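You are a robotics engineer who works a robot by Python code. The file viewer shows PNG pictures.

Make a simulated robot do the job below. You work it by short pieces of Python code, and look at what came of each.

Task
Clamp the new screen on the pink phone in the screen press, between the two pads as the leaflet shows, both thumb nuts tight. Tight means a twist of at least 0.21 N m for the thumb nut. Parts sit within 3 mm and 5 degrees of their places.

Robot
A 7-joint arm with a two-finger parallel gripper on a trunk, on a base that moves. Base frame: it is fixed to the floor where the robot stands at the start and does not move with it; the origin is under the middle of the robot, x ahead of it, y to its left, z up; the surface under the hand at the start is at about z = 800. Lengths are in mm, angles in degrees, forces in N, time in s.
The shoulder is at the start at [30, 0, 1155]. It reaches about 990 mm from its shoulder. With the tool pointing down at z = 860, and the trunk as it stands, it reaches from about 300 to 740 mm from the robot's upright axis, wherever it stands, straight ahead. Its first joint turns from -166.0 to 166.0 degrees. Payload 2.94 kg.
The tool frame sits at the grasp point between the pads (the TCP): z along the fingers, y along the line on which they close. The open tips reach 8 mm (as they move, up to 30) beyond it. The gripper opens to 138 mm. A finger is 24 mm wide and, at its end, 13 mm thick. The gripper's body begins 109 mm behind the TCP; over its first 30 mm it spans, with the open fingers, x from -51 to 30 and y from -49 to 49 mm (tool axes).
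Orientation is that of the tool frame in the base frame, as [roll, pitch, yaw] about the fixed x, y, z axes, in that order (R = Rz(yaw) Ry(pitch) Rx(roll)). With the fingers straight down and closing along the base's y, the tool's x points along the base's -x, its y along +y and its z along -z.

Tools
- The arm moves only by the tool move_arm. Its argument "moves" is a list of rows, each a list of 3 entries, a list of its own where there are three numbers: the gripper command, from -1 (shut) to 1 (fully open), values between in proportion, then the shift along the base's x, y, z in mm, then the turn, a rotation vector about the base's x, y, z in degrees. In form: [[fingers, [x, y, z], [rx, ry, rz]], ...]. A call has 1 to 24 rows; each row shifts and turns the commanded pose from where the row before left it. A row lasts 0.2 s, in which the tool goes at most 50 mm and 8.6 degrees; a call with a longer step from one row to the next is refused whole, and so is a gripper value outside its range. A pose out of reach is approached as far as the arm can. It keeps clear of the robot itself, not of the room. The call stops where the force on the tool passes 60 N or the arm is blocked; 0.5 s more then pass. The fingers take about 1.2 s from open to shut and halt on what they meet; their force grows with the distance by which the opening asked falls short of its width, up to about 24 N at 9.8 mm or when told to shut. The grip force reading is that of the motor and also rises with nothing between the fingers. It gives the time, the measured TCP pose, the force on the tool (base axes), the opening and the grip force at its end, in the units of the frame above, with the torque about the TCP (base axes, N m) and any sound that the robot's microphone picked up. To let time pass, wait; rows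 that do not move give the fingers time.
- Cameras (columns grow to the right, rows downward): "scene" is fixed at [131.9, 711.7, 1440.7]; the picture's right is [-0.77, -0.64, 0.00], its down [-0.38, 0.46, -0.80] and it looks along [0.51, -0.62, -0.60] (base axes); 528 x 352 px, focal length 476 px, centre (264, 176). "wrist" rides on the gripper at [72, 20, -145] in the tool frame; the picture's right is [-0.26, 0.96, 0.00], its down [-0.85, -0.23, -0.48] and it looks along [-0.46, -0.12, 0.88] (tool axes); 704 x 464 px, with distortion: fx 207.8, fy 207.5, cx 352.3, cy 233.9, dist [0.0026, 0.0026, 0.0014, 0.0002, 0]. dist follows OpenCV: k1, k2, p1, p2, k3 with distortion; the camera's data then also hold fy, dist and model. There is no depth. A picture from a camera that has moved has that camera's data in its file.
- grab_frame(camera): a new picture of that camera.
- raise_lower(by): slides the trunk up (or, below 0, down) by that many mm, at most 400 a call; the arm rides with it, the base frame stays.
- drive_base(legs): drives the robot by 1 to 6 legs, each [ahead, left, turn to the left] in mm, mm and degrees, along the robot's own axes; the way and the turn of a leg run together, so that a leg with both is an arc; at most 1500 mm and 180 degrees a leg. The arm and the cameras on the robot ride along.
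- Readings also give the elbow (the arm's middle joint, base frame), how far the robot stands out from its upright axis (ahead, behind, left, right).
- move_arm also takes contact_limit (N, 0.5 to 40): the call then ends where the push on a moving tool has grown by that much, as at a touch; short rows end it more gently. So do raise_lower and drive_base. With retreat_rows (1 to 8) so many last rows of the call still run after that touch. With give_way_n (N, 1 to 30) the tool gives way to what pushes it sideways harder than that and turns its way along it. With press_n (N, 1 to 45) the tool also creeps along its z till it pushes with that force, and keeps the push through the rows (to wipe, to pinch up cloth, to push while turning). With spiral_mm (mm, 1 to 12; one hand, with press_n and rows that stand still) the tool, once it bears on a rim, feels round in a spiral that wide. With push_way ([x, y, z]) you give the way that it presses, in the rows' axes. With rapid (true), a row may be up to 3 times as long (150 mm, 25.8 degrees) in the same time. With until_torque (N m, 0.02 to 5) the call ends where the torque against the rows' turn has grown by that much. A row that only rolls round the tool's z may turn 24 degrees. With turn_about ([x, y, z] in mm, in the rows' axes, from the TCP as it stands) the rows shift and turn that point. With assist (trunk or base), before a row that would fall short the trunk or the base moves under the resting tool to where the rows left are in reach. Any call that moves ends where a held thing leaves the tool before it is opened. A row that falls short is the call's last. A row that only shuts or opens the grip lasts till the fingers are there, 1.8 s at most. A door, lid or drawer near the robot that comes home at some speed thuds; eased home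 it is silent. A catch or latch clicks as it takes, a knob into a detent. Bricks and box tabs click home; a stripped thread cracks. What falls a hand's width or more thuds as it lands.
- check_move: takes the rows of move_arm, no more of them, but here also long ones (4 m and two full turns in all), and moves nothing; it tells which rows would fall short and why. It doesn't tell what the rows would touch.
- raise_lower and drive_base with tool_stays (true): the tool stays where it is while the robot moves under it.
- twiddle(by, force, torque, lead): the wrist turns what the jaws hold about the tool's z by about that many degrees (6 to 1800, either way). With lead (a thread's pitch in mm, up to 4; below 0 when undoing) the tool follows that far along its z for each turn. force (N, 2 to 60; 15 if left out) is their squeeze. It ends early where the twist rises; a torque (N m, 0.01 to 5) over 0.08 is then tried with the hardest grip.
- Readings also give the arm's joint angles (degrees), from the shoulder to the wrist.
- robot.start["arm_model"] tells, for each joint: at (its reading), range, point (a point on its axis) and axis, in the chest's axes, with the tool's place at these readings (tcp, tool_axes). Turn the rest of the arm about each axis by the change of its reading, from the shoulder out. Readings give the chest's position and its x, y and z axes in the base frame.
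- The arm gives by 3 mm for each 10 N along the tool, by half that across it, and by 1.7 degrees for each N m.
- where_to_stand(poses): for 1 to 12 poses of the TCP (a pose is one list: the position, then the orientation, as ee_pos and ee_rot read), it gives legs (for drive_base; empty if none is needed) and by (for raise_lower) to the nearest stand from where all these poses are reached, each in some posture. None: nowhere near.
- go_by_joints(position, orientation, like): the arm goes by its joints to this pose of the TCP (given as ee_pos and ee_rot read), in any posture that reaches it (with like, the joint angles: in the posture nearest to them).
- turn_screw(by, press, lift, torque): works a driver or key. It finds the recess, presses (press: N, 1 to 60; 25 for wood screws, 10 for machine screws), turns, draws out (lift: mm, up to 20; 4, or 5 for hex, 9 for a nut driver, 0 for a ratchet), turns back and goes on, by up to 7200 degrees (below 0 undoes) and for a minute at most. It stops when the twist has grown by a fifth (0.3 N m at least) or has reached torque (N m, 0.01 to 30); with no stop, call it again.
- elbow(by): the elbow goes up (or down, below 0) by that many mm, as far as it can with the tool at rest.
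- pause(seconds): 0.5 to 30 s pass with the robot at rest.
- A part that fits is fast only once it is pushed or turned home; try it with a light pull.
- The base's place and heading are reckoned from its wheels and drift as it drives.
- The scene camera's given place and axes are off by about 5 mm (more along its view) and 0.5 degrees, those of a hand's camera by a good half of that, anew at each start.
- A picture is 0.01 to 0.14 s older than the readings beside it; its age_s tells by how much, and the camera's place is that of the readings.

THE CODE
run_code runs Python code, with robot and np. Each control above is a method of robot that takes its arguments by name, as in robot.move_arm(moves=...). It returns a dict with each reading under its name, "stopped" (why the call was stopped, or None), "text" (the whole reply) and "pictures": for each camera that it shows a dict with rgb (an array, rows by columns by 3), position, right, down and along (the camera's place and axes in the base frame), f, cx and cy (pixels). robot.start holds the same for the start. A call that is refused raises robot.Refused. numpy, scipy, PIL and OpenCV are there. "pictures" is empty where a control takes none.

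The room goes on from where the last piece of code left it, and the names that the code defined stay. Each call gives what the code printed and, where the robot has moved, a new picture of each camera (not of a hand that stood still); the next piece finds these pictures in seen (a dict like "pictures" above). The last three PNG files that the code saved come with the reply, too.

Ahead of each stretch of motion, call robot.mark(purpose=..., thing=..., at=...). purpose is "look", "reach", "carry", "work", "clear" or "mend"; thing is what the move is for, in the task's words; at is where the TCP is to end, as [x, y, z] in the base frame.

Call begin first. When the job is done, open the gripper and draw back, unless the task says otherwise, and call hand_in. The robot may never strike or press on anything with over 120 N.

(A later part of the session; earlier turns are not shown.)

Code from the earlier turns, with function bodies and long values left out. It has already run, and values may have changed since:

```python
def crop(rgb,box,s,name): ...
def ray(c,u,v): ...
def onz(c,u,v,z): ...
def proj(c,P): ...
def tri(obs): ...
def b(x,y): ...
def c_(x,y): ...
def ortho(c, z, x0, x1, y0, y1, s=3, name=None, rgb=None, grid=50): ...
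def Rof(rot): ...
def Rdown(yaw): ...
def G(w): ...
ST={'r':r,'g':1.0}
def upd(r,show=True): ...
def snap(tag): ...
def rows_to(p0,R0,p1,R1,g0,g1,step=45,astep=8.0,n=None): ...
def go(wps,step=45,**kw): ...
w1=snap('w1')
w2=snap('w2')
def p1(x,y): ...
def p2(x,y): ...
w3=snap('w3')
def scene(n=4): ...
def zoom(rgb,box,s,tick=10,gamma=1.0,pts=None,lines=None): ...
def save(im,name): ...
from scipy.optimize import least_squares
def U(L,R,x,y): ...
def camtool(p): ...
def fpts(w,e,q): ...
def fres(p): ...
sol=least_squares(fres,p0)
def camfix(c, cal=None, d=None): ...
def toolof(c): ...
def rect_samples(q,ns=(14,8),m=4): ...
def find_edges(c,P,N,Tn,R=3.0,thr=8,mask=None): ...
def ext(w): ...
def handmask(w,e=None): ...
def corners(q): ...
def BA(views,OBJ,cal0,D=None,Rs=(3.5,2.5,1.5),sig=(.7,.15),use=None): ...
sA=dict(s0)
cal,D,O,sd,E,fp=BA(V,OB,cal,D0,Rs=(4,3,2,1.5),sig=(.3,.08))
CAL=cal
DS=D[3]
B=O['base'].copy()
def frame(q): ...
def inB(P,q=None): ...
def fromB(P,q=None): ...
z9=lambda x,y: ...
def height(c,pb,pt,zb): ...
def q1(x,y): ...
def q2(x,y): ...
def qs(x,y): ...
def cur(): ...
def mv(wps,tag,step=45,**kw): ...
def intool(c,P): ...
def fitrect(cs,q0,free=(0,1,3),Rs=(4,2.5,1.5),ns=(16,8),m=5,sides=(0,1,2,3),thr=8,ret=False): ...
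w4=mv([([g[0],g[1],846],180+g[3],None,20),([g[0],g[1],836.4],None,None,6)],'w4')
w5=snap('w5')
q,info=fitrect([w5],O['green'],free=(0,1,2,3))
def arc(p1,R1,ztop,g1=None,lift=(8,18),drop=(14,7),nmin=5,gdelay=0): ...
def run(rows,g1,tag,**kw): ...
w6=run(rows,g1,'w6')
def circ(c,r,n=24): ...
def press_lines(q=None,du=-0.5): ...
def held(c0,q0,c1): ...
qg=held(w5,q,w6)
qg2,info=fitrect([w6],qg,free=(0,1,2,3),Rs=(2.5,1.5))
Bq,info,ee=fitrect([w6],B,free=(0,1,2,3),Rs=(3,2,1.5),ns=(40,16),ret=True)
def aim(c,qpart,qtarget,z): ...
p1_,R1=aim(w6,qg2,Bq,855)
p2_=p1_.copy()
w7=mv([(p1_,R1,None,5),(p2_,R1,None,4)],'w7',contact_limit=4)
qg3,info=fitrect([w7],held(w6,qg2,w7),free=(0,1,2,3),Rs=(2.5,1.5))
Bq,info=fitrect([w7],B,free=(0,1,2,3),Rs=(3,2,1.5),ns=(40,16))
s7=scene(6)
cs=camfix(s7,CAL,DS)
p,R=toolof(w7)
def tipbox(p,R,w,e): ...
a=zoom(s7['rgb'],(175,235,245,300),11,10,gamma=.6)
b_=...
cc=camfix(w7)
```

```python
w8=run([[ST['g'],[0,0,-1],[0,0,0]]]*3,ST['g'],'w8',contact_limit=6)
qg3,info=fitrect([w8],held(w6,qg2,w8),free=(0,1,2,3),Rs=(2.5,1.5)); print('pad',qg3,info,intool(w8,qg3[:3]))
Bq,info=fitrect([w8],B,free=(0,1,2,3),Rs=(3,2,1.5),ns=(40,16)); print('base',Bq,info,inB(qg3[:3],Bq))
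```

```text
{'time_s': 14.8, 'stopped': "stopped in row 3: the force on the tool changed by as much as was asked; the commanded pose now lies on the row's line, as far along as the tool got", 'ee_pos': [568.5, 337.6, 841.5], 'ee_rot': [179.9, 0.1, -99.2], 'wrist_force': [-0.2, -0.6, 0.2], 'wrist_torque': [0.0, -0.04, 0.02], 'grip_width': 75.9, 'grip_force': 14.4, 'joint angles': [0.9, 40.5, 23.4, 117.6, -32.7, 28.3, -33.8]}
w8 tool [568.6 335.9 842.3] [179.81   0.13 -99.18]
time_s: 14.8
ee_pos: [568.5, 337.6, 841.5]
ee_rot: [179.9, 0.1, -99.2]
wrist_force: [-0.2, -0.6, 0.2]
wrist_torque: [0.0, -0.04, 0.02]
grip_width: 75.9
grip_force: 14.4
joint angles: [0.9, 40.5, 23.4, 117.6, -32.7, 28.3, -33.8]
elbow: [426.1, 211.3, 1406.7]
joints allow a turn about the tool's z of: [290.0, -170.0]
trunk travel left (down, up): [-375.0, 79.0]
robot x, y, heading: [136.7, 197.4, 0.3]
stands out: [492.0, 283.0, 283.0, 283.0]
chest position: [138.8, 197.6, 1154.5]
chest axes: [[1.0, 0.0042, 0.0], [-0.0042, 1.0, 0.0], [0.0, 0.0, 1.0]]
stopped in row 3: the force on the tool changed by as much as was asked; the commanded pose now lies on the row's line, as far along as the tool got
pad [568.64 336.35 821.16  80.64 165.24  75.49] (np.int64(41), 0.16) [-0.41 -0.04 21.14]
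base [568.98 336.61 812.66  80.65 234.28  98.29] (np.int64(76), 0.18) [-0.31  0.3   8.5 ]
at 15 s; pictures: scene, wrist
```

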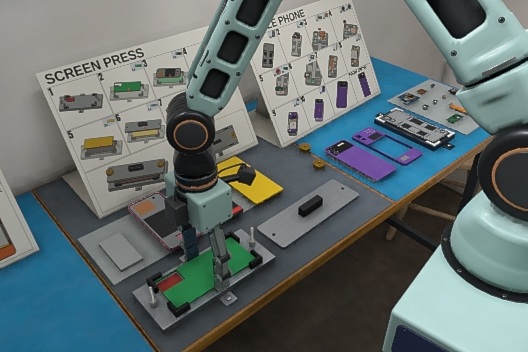

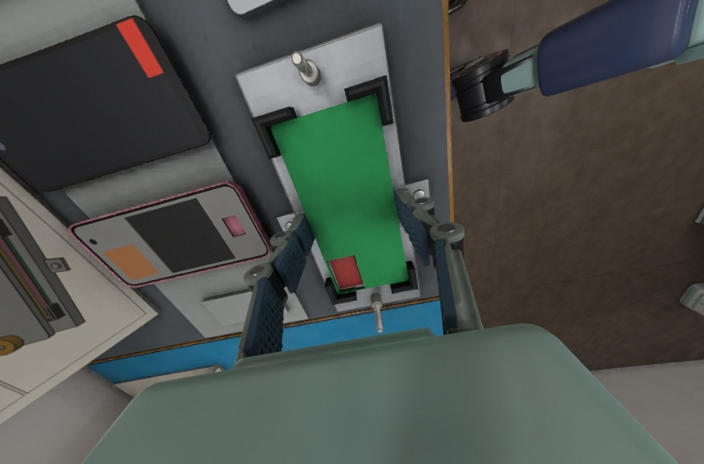

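```python
robot.mark(purpose="clear",thing="green pad",at=[569,336,843])
w9=run([[G(88),[0,0,0],[0,0,0]]],G(88),'w9')
Bq,info=fitrect([w9],B,free=(0,1,2,3),Rs=(3,2,1.5),ns=(40,16)); print('base',Bq,info)
q0=qg3.copy(); q0[2]=Bq[2]+4
qg4,info=fitrect([w9],q0,free=(0,1,2,3),Rs=(2.5,1.5)); print('pad',qg4,info,inB(qg4[:3],Bq))
save(zoom(w9['rgb'],(60,165,290,305),7,10,gamma=.7),'a.png')
save(zoom(w6['rgb'],(0,15,240,200),7,10,gamma=.5),'b.png')
save(zoom(w4['rgb'],(40,130,330,330),6,10,gamma=.6),'c.png')
```

```text
{'time_s': 15.4, 'stopped': None, 'ee_pos': [568.5, 337.6, 841.5], 'ee_rot': [179.9, 0.1, -99.2], 'wrist_force': [-0.3, -0.1, -0.3], 'wrist_torque': [0.0, 0.01, 0.03], 'grip_width': 87.7, 'grip_force': 0.0, 'joint angles': [0.9, 40.5, 23.4, 117.7, -32.7, 28.3, -33.8]}
w9 tool [568.53 335.88 842.4 ] [179.82   0.13 -99.18]
base [568.92 336.61 812.72  80.67 234.28  98.29] (np.int64(85), 0.16)
pad [569.29 336.73 817.93  80.78 165.24  75.49] (np.int64(48), 0.14) [ 0.18 -0.35  5.21]
at 15 s; pictures: scene, wrist, a.png, b.png, c.png
```

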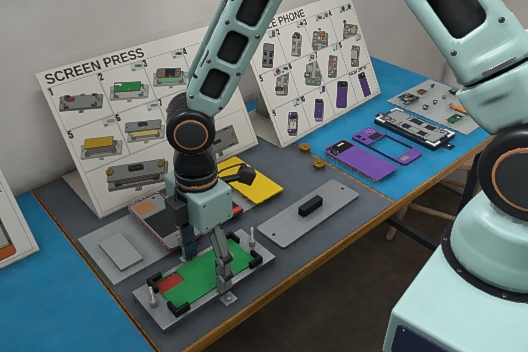

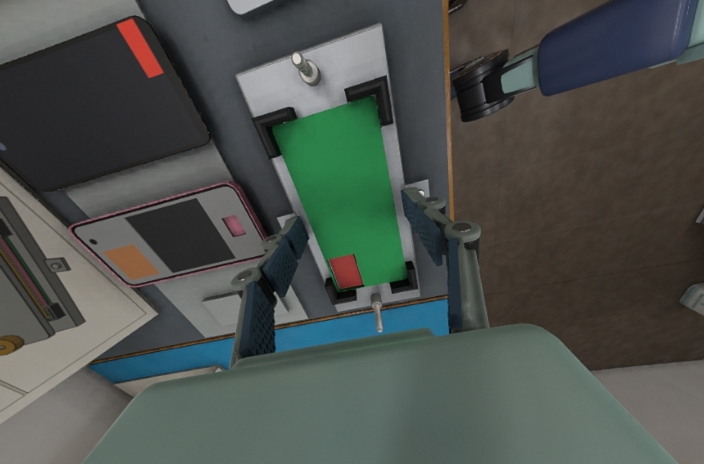

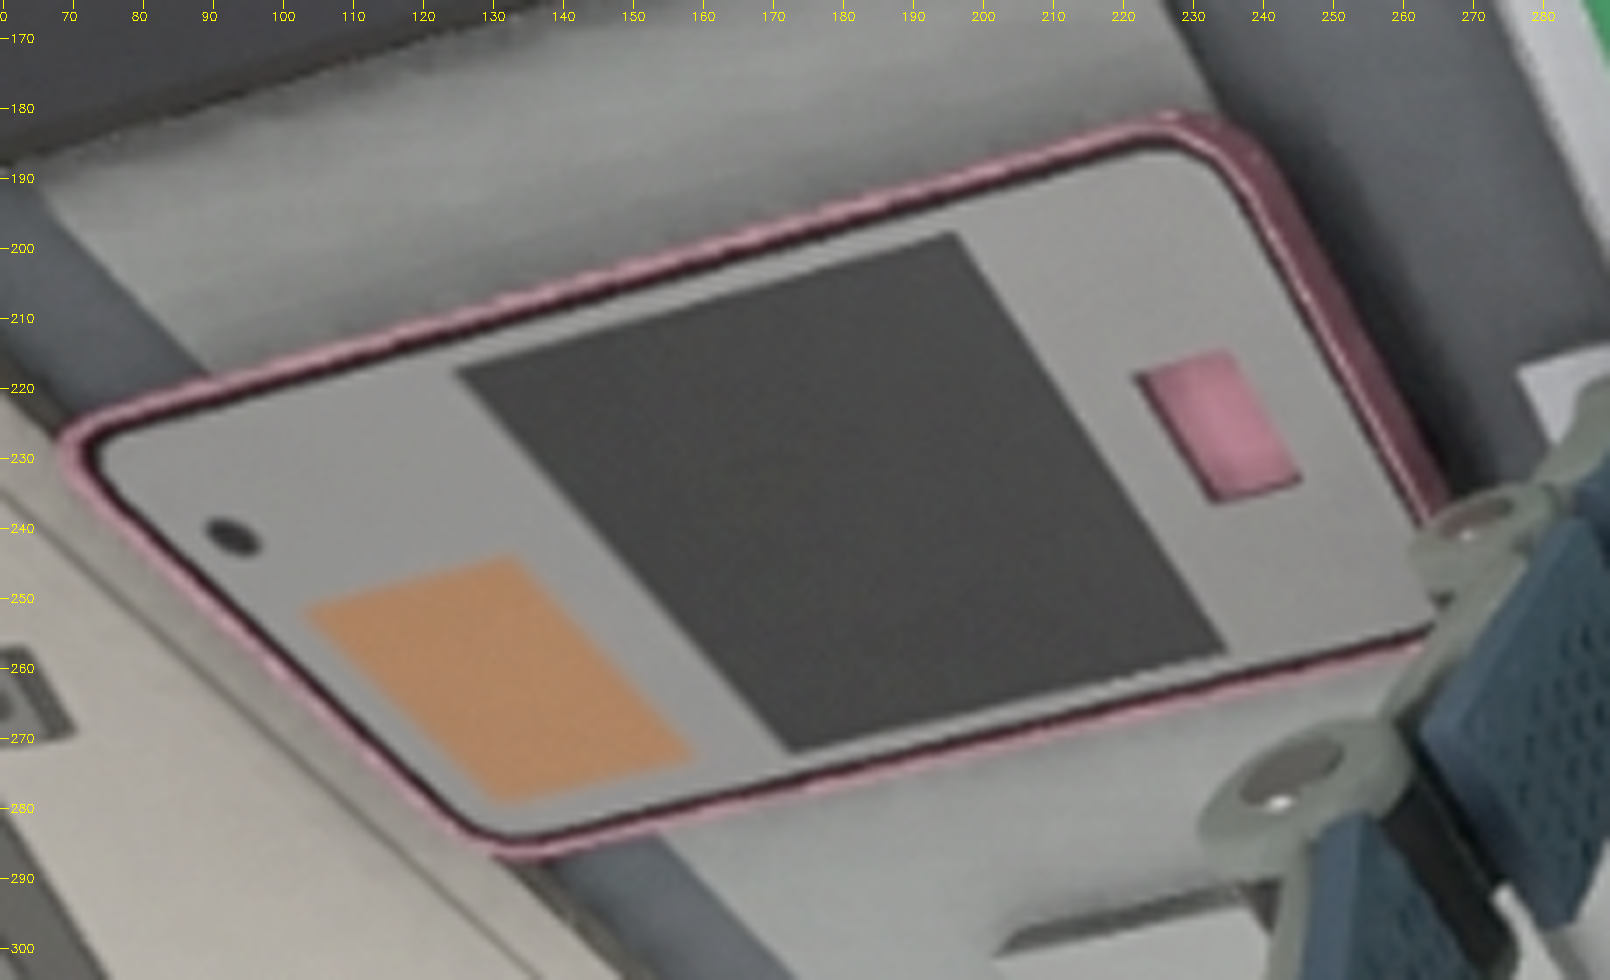

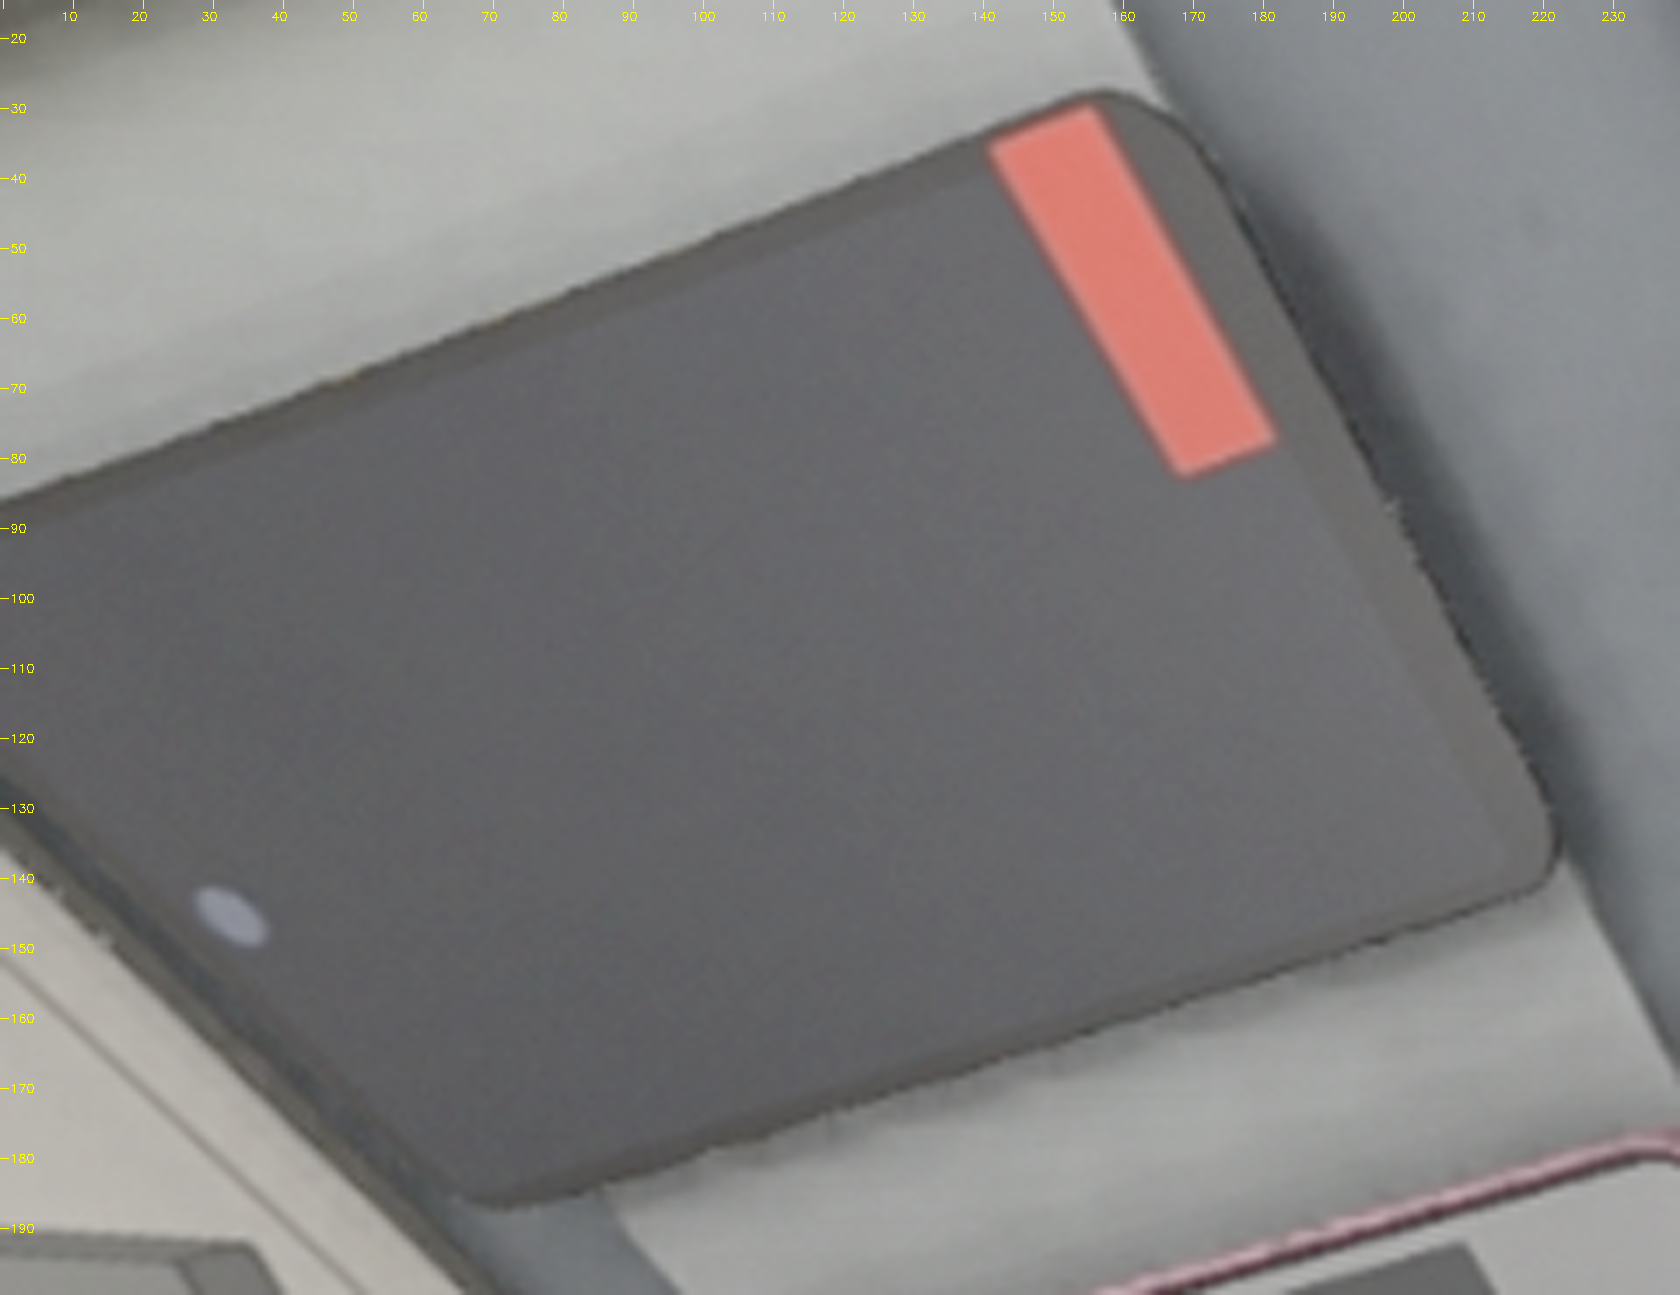

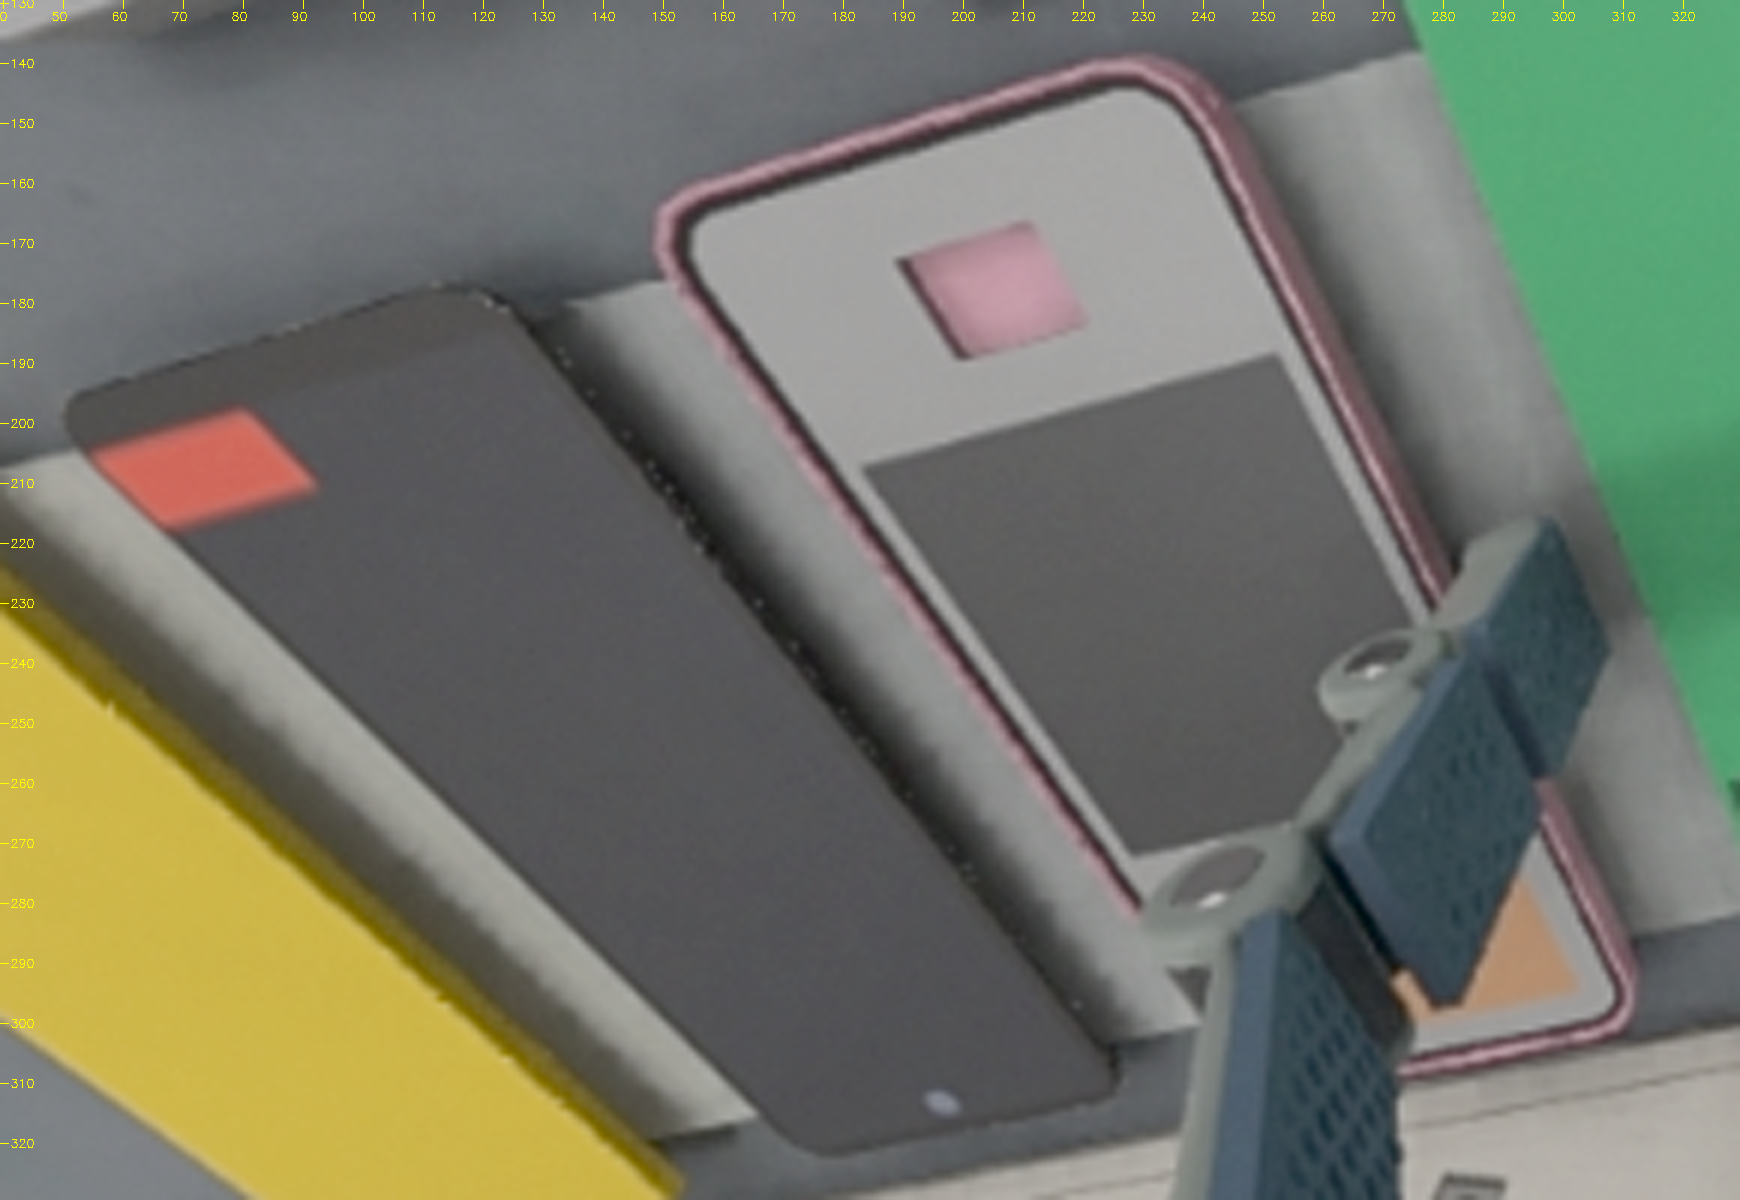

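```python
OB={k:O[k].copy() for k in ('base','red','green','yellow','plate','batt','tab')}
OB['batt']=np.array([720.9,294.7,817,-9.4,70.8,63])
OB['inner']=np.array([730.5,293.2,817,-9.4,158,69.3])
OB['screen']=np.array([712.5,191.5,812,-9.4,161,72.5])
for k,m in (('inner',10),('screen',9),('batt',3)):
    OB[k],info=fitrect([w2,w3,w4,w6,w9],OB[k],free=range(6),m=m,Rs=(2,1.5,1.5) if k!='screen' else (4,2.5,2)); print(k,OB[k],info)
import inspect
def BA(views,OBJ,cal0,D=None,Rs=(3.5,2.5,1.5),sig=(.7,.15),use=None):
    names=list(OBJ); nv=len(views); D=np.zeros((nv,6)) if D is None else D
    x=np.concatenate([cal0,D.ravel()]+[OBJ[k] for k in names]); fp=sol.x[6:].copy(); x=np.concatenate([x,fp]); nf=len(fp)
    def un(x): return x[:6],x[6:6+6*nv].reshape(nv,6),{k:x[6+6*nv+6*i:12+6*nv+6*i] for i,k in enumerate(names)}
    masks=[handmask(c['w']) if 'dist' in c else None for c in views]
    mm=lambda k:dict(plate=7,base=4,green=4,yellow=4,inner=10,screen=9,green2=6).get(k,2.5)
    nn=lambda k:(16,8) if k in('base','green','yellow','plate','inner','screen','green2') else (6,6)
    for R in Rs:
        cal,D,O=un(x); E=[]
        for i,c in enumerate(views):
            cc=camfix(c,cal,D[i])
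            for k in names:
                if use is not None and k not in use[i]: continue
                P,N,Tn,sid=rect_samples(O[k],nn(k),mm(k)); e,n,ok=find_edges(cc,P,N,Tn,R,mask=masks[i]); E.append((i,k,e,n,ok))
        def res(x):
            cal,D,O=un(x); cs=[camfix(c,cal,D[i]) for i,c in enumerate(views)]; S={k:rect_samples(O[k],nn(k),mm(k))[0] for k in names}
            r=np.concatenate([(((proj(cs[i],S[k])-e)*n).sum(1))[ok] for i,k,e,n,ok in E])/.3
            r=np.sign(r)*np.sqrt(2*np.log1p(r*r/2))
            pr=[np.concatenate([D[i,:3]/sig[0],D[i,3:]/sig[1]]) if 'dist' in c else np.concatenate([D[i,:3]/6,D[i,3:]/.5]) for i,c in enumerate(views)]
            return np.concatenate([r*.6,fres(np.concatenate([cal,x[-nf:]]))]+pr+[(O[k]-OBJ[k])/20 for k in names])
        s=least_squares(res,x,max_nfev=15); x=s.x
    cal,D,O=un(x); sd=np.sqrt(np.diag(np.linalg.inv(s.jac.T@s.jac)))
    return cal,D,O,un(sd),E,x[-nf:]
V=[w1,w2,w3,w4,w6,w9,sA]; al=list(OB)
use=[al]*4+[['base','batt','tab','inner','screen']]*2+[[k for k in al if k not in('inner','batt')]]
D0=np.zeros((7,6)); D0[6]=DS
cal,D,O2,sd,E,fp=BA(V,OB,CAL,D0,Rs=(2.5,1.5),sig=(.5,.1),use=use)
print(cal,sd[0]);print(D);print(fp)
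for k in O2: print(k,O2[k],sd[2][k])
cc=camfix(w9,cal,D[5]); save(zoom(w9['rgb'],(0,0,290,305),5,10,gamma=.7,lines=[proj(cc,corners(O2[k])) for k in ('inner','screen','batt','tab')]),'a.png')
cc=camfix(w4,cal,D[3]); save(zoom(w4['rgb'],(40,130,330,330),6,10,gamma=.6,lines=[proj(cc,corners(O2[k])) for k in ('inner','screen','batt','tab')]),'b.png')
```

```text
inner [730.9  292.82 817.35  -9.39 158.14  69.38] (np.int64(190), 0.25)
screen [714.27 191.27 812.54  -9.34 161.29  72.77] (np.int64(195), 0.36)
batt [721.24 294.43 817.31  -9.27  71.02  63.82] (np.int64(196), 0.19)
[-1.03 -0.62  3.51  0.15 -0.45 -0.24] [0.3  0.18 1.08 0.05 0.06 0.04]
[[-0.01  0.1   0.21  0.02 -0.01  0.02]
 [-0.22 -0.33  0.35 -0.02  0.05 -0.02]
 [ 0.4   0.01  0.04 -0.08  0.06  0.04]
 [-0.55 -0.07 -0.07  0.06 -0.07 -0.03]
 [ 0.06 -0.27 -0.38  0.04  0.03 -0.04]
 [ 0.31  0.58 -0.14  0.01 -0.03  0.05]
 [ 3.22 -3.06 -2.19 -0.11 -0.18 -0.22]]
[ 7.56 22.1  24.43 11.79  0.55 13.01 13.67 36.12 12.72 14.99 75.54]
base [569.53 337.57 812.42  80.65 234.24  98.4 ] [0.32 0.29 1.15 0.06 0.38 0.18]
red [601.17 393.51 813.85  80.86  43.07  26.23] [0.35 0.31 1.17 0.38 0.19 0.16]
green [747.88 394.15 814.43  -9.38 165.01  75.53] [0.45 0.32 1.19 0.09 0.48 0.22]
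yellow [697.51  89.49 814.94  -9.38 165.35  75.97] [0.43 0.45 1.17 0.12 0.35 0.21]
plate [530.38  79.65 806.93  82.88 231.91  75.91] [0.4  0.48 1.18 0.08 0.46 0.19]
batt [721.49 294.17 816.96  -9.42  71.17  63.78] [0.39 0.28 1.15 0.16 0.24 0.19]
tab [644.16 180.8  812.61  -9.47  11.58  26.3 ] [0.35 0.33 1.16 0.4  0.11 0.1 ]
inner [731.04 292.61 817.07  -9.41 158.47  69.29] [0.4  0.28 1.14 0.09 0.33 0.14]
screen [714.29 191.49 812.38  -9.38 161.59  72.54] [0.41 0.33 1.16 0.08 0.34 0.15]
at 15 s; pictures: a.png, b.png
```

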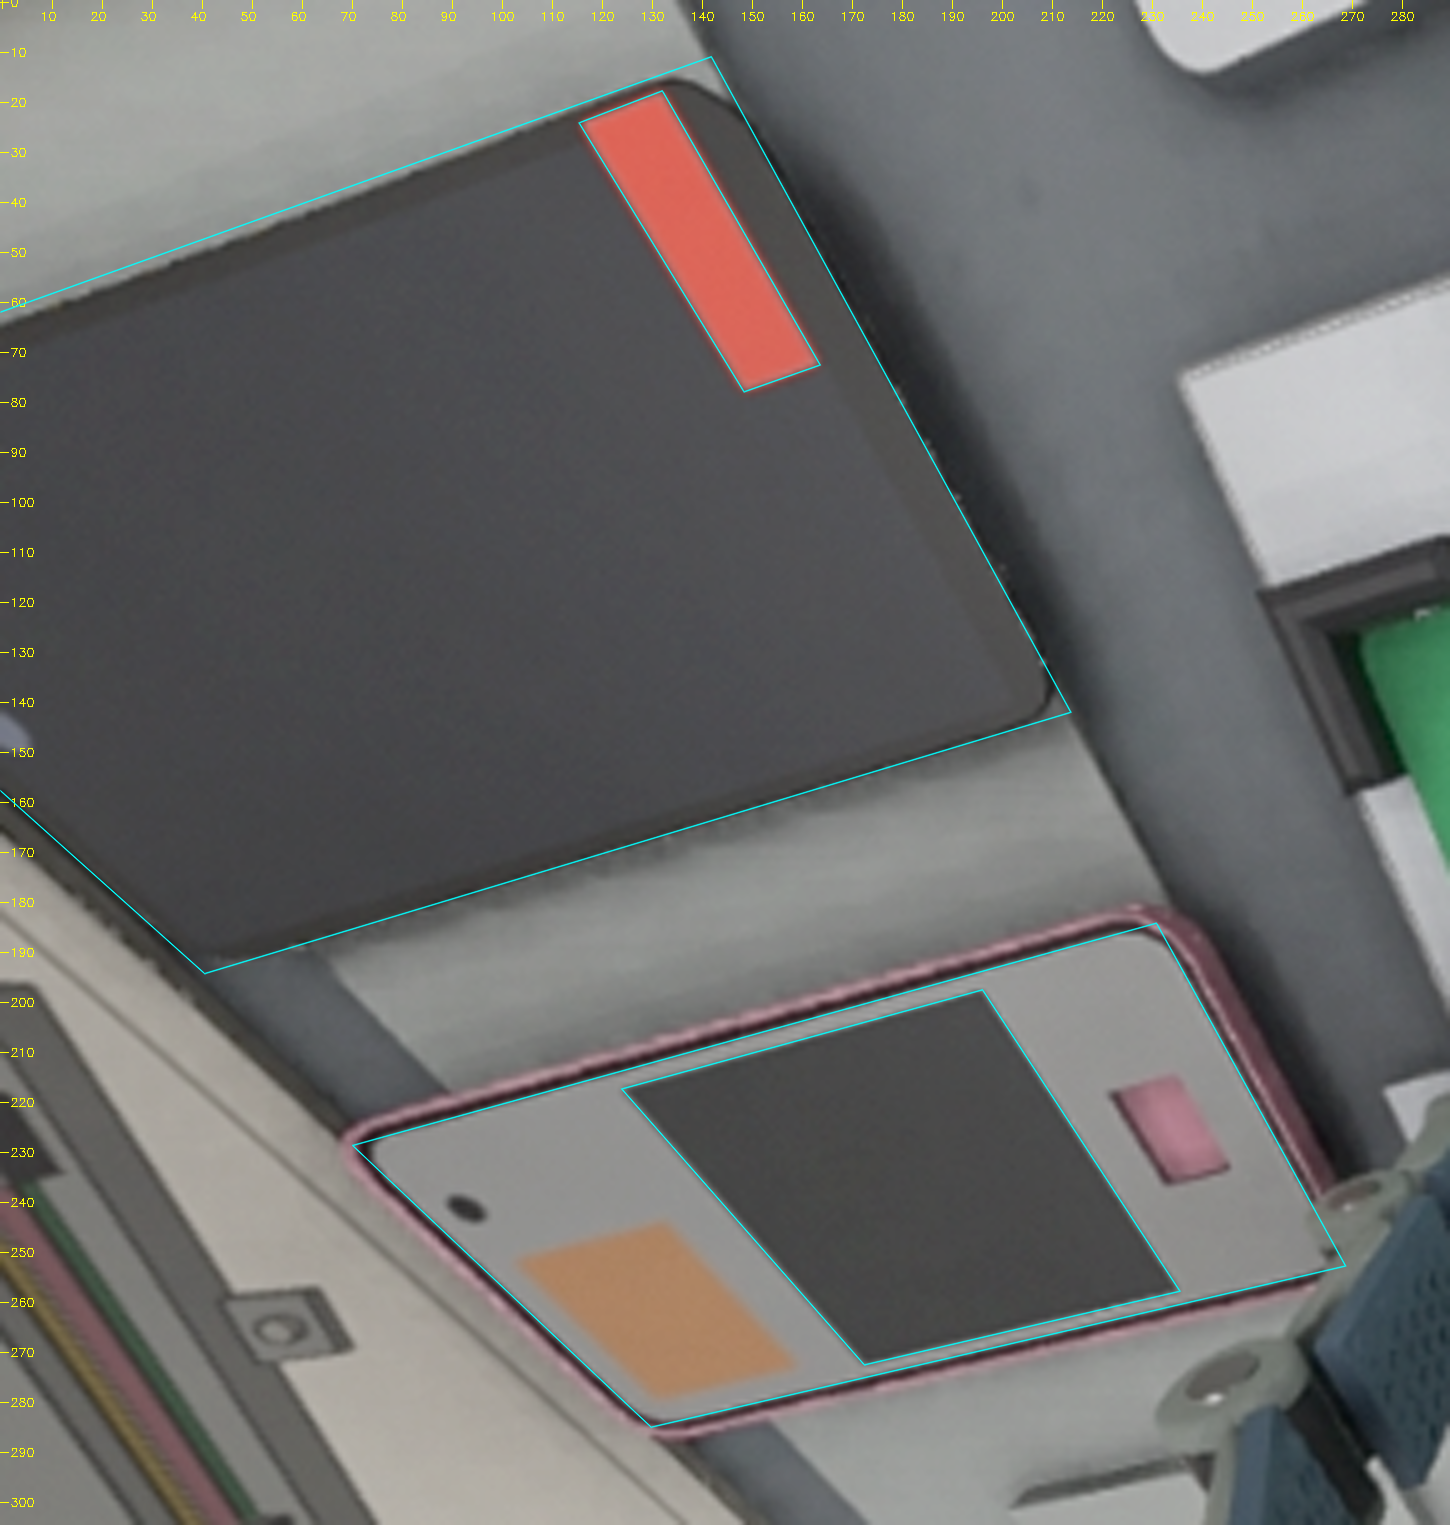

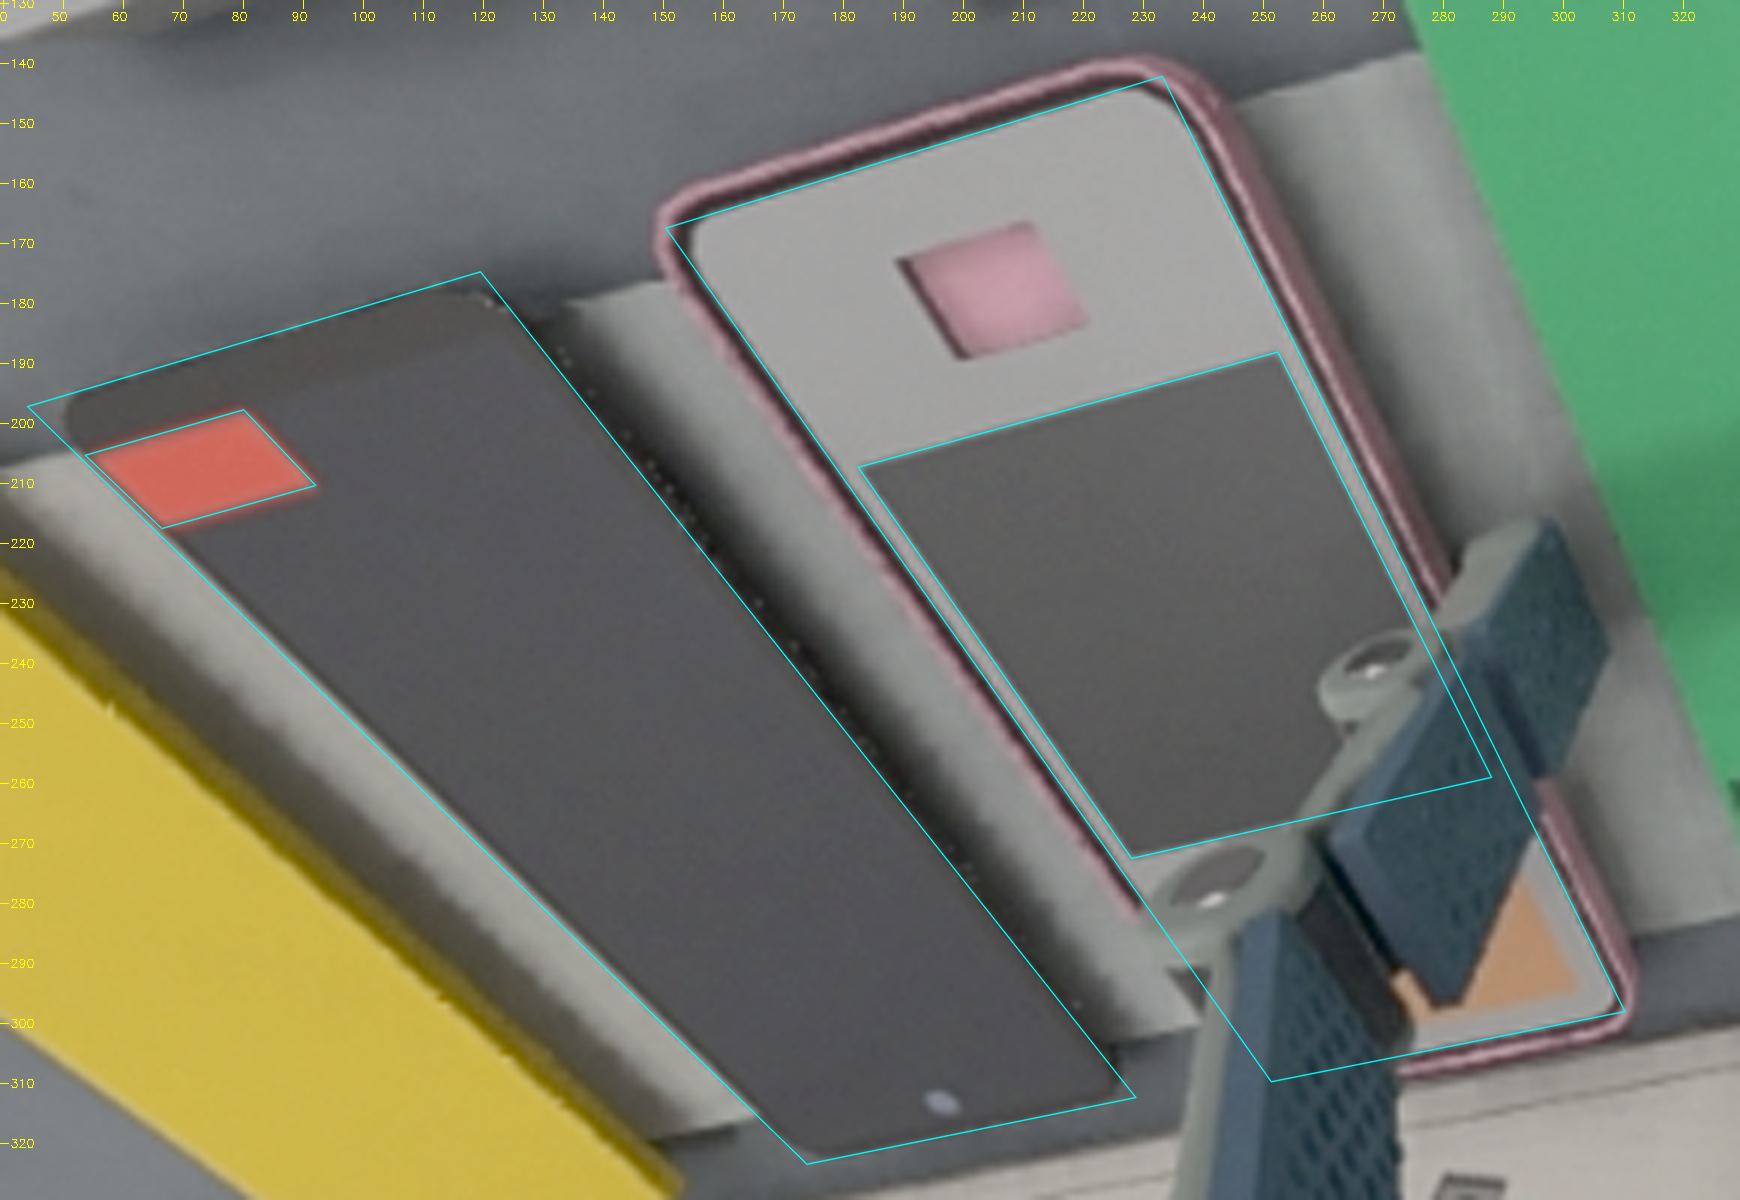

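```python
CAL=cal; DS=D[6]; O=O2; B=O['base'].copy()
def ext(w): return float(np.interp(w,[0,25,50,77,89.5,100.6,138],[25,28,29,27,24.8,22.4,7.6]))
ph=O['inner']
robot.mark(purpose="reach",thing="pink phone",at=[731,293,840])
rows,g1=arc([ph[0],ph[1],839.8],180+ph[3],878,lift=(8,16),drop=(14,10,5))
w10=run(rows,g1,'w10')
q,info=fitrect([w10],ph,free=(0,1,2,3),m=10,Rs=(2,1.5)); print(q,info,intool(w10,q[:3]))
cc=camfix(w10)
save(zoom(w10['rgb'],(230,60,470,310),5,10,lines=[proj(cc,corners(q))]),'a.png')
```

```text
{'time_s': 19.1, 'stopped': None, 'ee_pos': [731.7, 292.8, 839.0], 'ee_rot': [-179.8, -0.4, 170.8], 'wrist_force': [0.2, 0.6, -0.4], 'wrist_torque': [-0.02, 0.0, 0.0], 'grip_width': 87.7, 'grip_force': 0.0, 'joint angles': [-6.2, 53.3, 4.9, 83.7, -5.8, 43.7, 22.8]}
w10 tool [731.04 293.64 840.5 ] [-179.85   -0.45  170.87]
[731.41 292.97 818.28  -9.34 158.47  69.29] (np.int64(48), 0.05) [-0.65 -0.54 22.21]
at 19 s; pictures: scene, wrist, a.png
```

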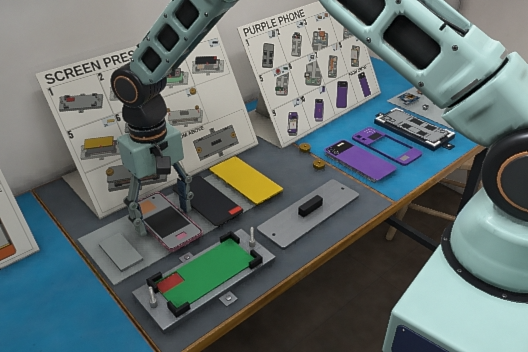

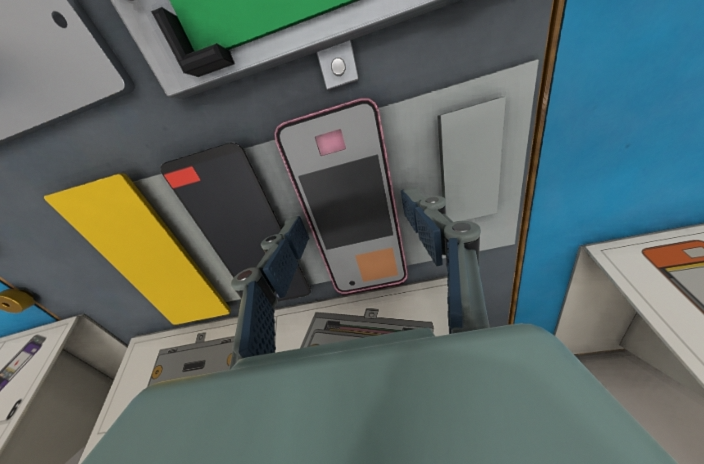

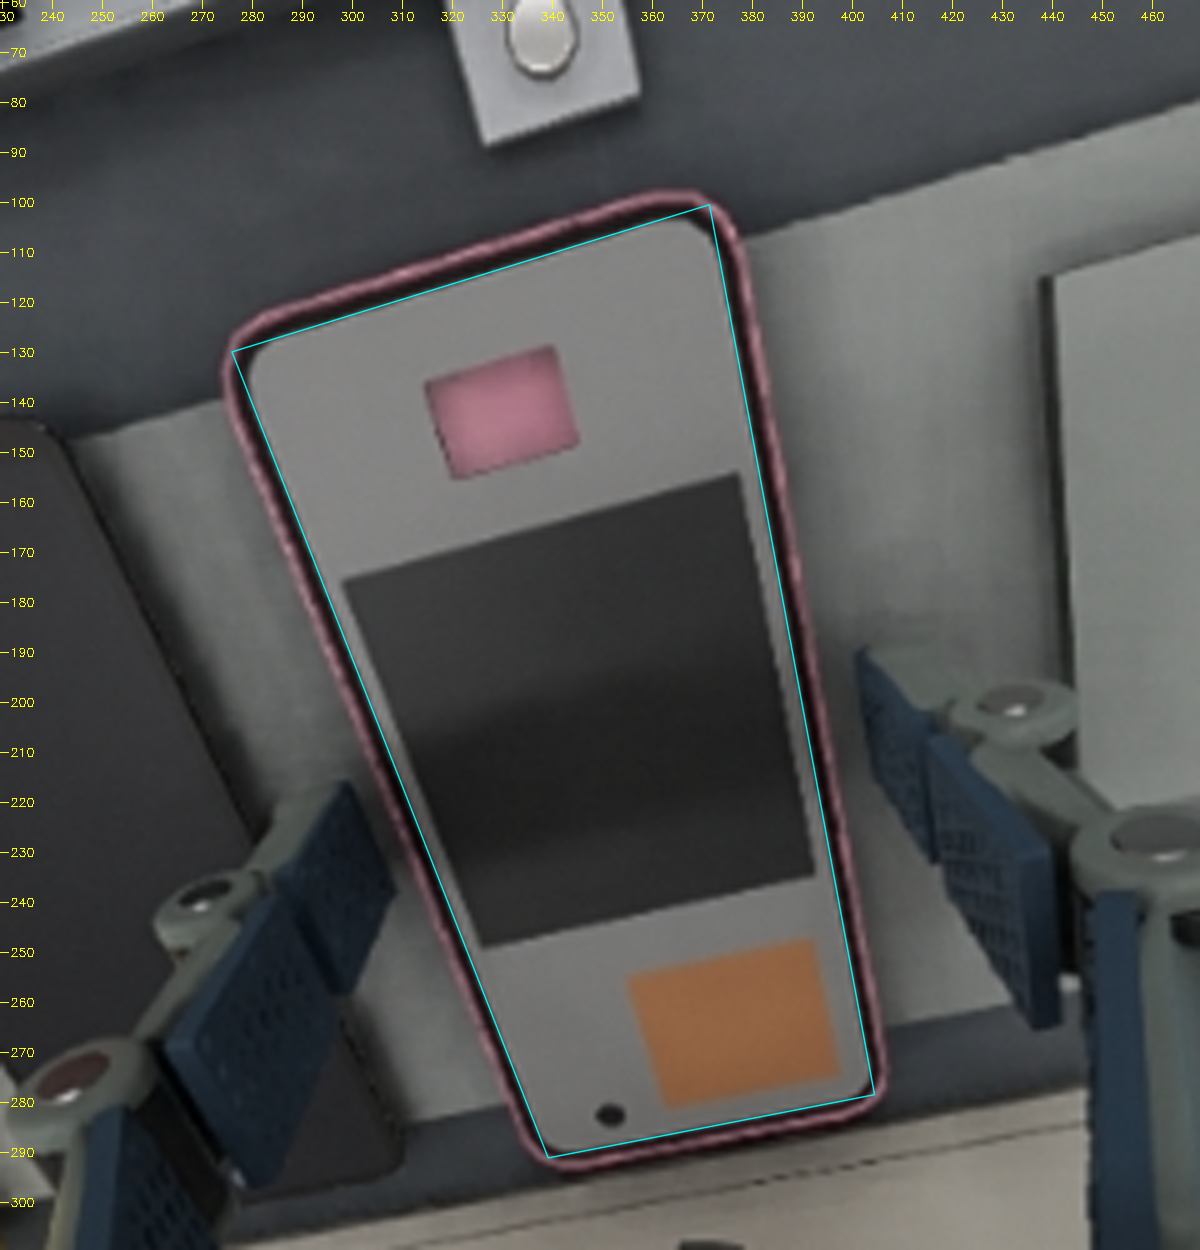

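```python
def grip(c,q,wask,dz=0,pre=None,tag='g'):
    p,R=toolof(c); R1=Rdown(R.as_euler('xyz',degrees=True)[2]+((q[3]-R.as_euler('xyz',degrees=True)[2]+45)%90-45))
    d=np.array([q[0]-p[0],q[1]-p[1],dz]); rv=(R1*R.inv()).as_rotvec(degrees=True)
    rows=[[G(pre) if pre else ST['g'],d.tolist(),rv.tolist()],[G(wask),[0,0,0],[0,0,0]],[G(wask),[0,0,0],[0,0,0]]]
    return run(rows,G(wask),tag)
w11=grip(w10,q,66,pre=84,tag='w11')
qp,info=fitrect([w11],q,free=(0,1,2,3),m=10,Rs=(2,1.5)); print(qp,info,intool(w11,qp[:3]))
if 72<ST['r']['grip_width']<79:
    robot.mark(purpose="carry",thing="pink phone",at=[569,337,847])
    p1_,R1=aim(w11,qp,B,862)
    rows,g1=arc(p1_,R1,898)
    w12=run(rows,g1,'w12')
    qp2,info=fitrect([w12],held(w11,qp,w12),free=(0,1,2,3),m=10,Rs=(2.5,1.5)); print('phone',qp2,info,intool(w12,qp2[:3]))
    Bq,info=fitrect([w12],B,free=(0,1,2,3),Rs=(3,2,1.5),ns=(40,16)); print('base',Bq,info,inB(qp2[:3],Bq))
    cc=camfix(w12)
    save(zoom(w12['rgb'],(220,20,460,330),5,20,gamma=.7,lines=[proj(cc,l) for l in press_lines(Bq,0)]+[proj(cc,corners(qp2))]),'a.png')
```

```text
{'time_s': 20.0, 'stopped': None, 'ee_pos': [730.3, 292.8, 838.9], 'ee_rot': [-179.8, 0.2, 170.3], 'wrist_force': [0.2, -0.4, -0.3], 'wrist_torque': [-0.06, -0.03, -0.05], 'grip_width': 75.9, 'grip_force': 22.8, 'joint angles': [-6.5, 52.9, 4.5, 84.5, -5.8, 42.6, 23.4]}
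w11 tool [731.23 293.3  838.93] [-179.78    0.36  170.34]
[731.34 293.06 816.82  -9.56 158.47  69.29] (np.int64(45), 0.04) [-0.01 -0.13 22.12]
{'time_s': 22.0, 'stopped': 'stopped in row 8: the held thing left the tool; the commanded pose is now the measured one', 'ee_pos': [674.1, 309.4, 897.5], 'ee_rot': [179.7, 0.5, 135.2], 'wrist_force': [-0.5, 0.4, 0.6], 'wrist_torque': [-0.03, -0.04, -0.02], 'grip_width': 66.1, 'grip_force': 0.1, 'joint angles': [-14.9, 40.1, -3.7, 98.4, 3.3, 41.2, 54.6]}
w12 tool [673.24 308.08 898.01] [179.67   0.49 135.18]
time_s: 22.0
ee_pos: [674.1, 309.4, 897.5]
ee_rot: [179.7, 0.5, 135.2]
wrist_force: [-0.5, 0.4, 0.6]
wrist_torque: [-0.03, -0.04, -0.02]
grip_width: 66.1
grip_force: 0.1
joint angles: [-14.9, 40.1, -3.7, 98.4, 3.3, 41.2, 54.6]
elbow: [418.4, 263.4, 1409.2]
joints allow a turn about the tool's z of: [160.0, -270.0]
trunk travel left (down, up): [-375.0, 79.0]
robot x, y, heading: [136.8, 197.3, 0.3]
stands out: [590.0, 283.0, 283.0, 283.0]
chest position: [136.6, 197.1, 1154.5]
chest axes: [[1.0, 0.0042, 0.0005], [-0.0042, 1.0, -0.0003], [-0.0005, 0.0003, 1.0]]
stopped in row 8: the held thing left the tool; the commanded pose is now the measured one
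phone [689.83 313.87 893.31 -12.76 158.47  69.29] (np.int64(9), 0.13) [-7.65 15.78  4.85]
base [568.43 337.15 812.34  80.54 234.24  98.4 ] (np.int64(87), 0.09) [  -3.01 -123.58   80.98]
at 22 s; pictures: scene, wrist, a.png
```

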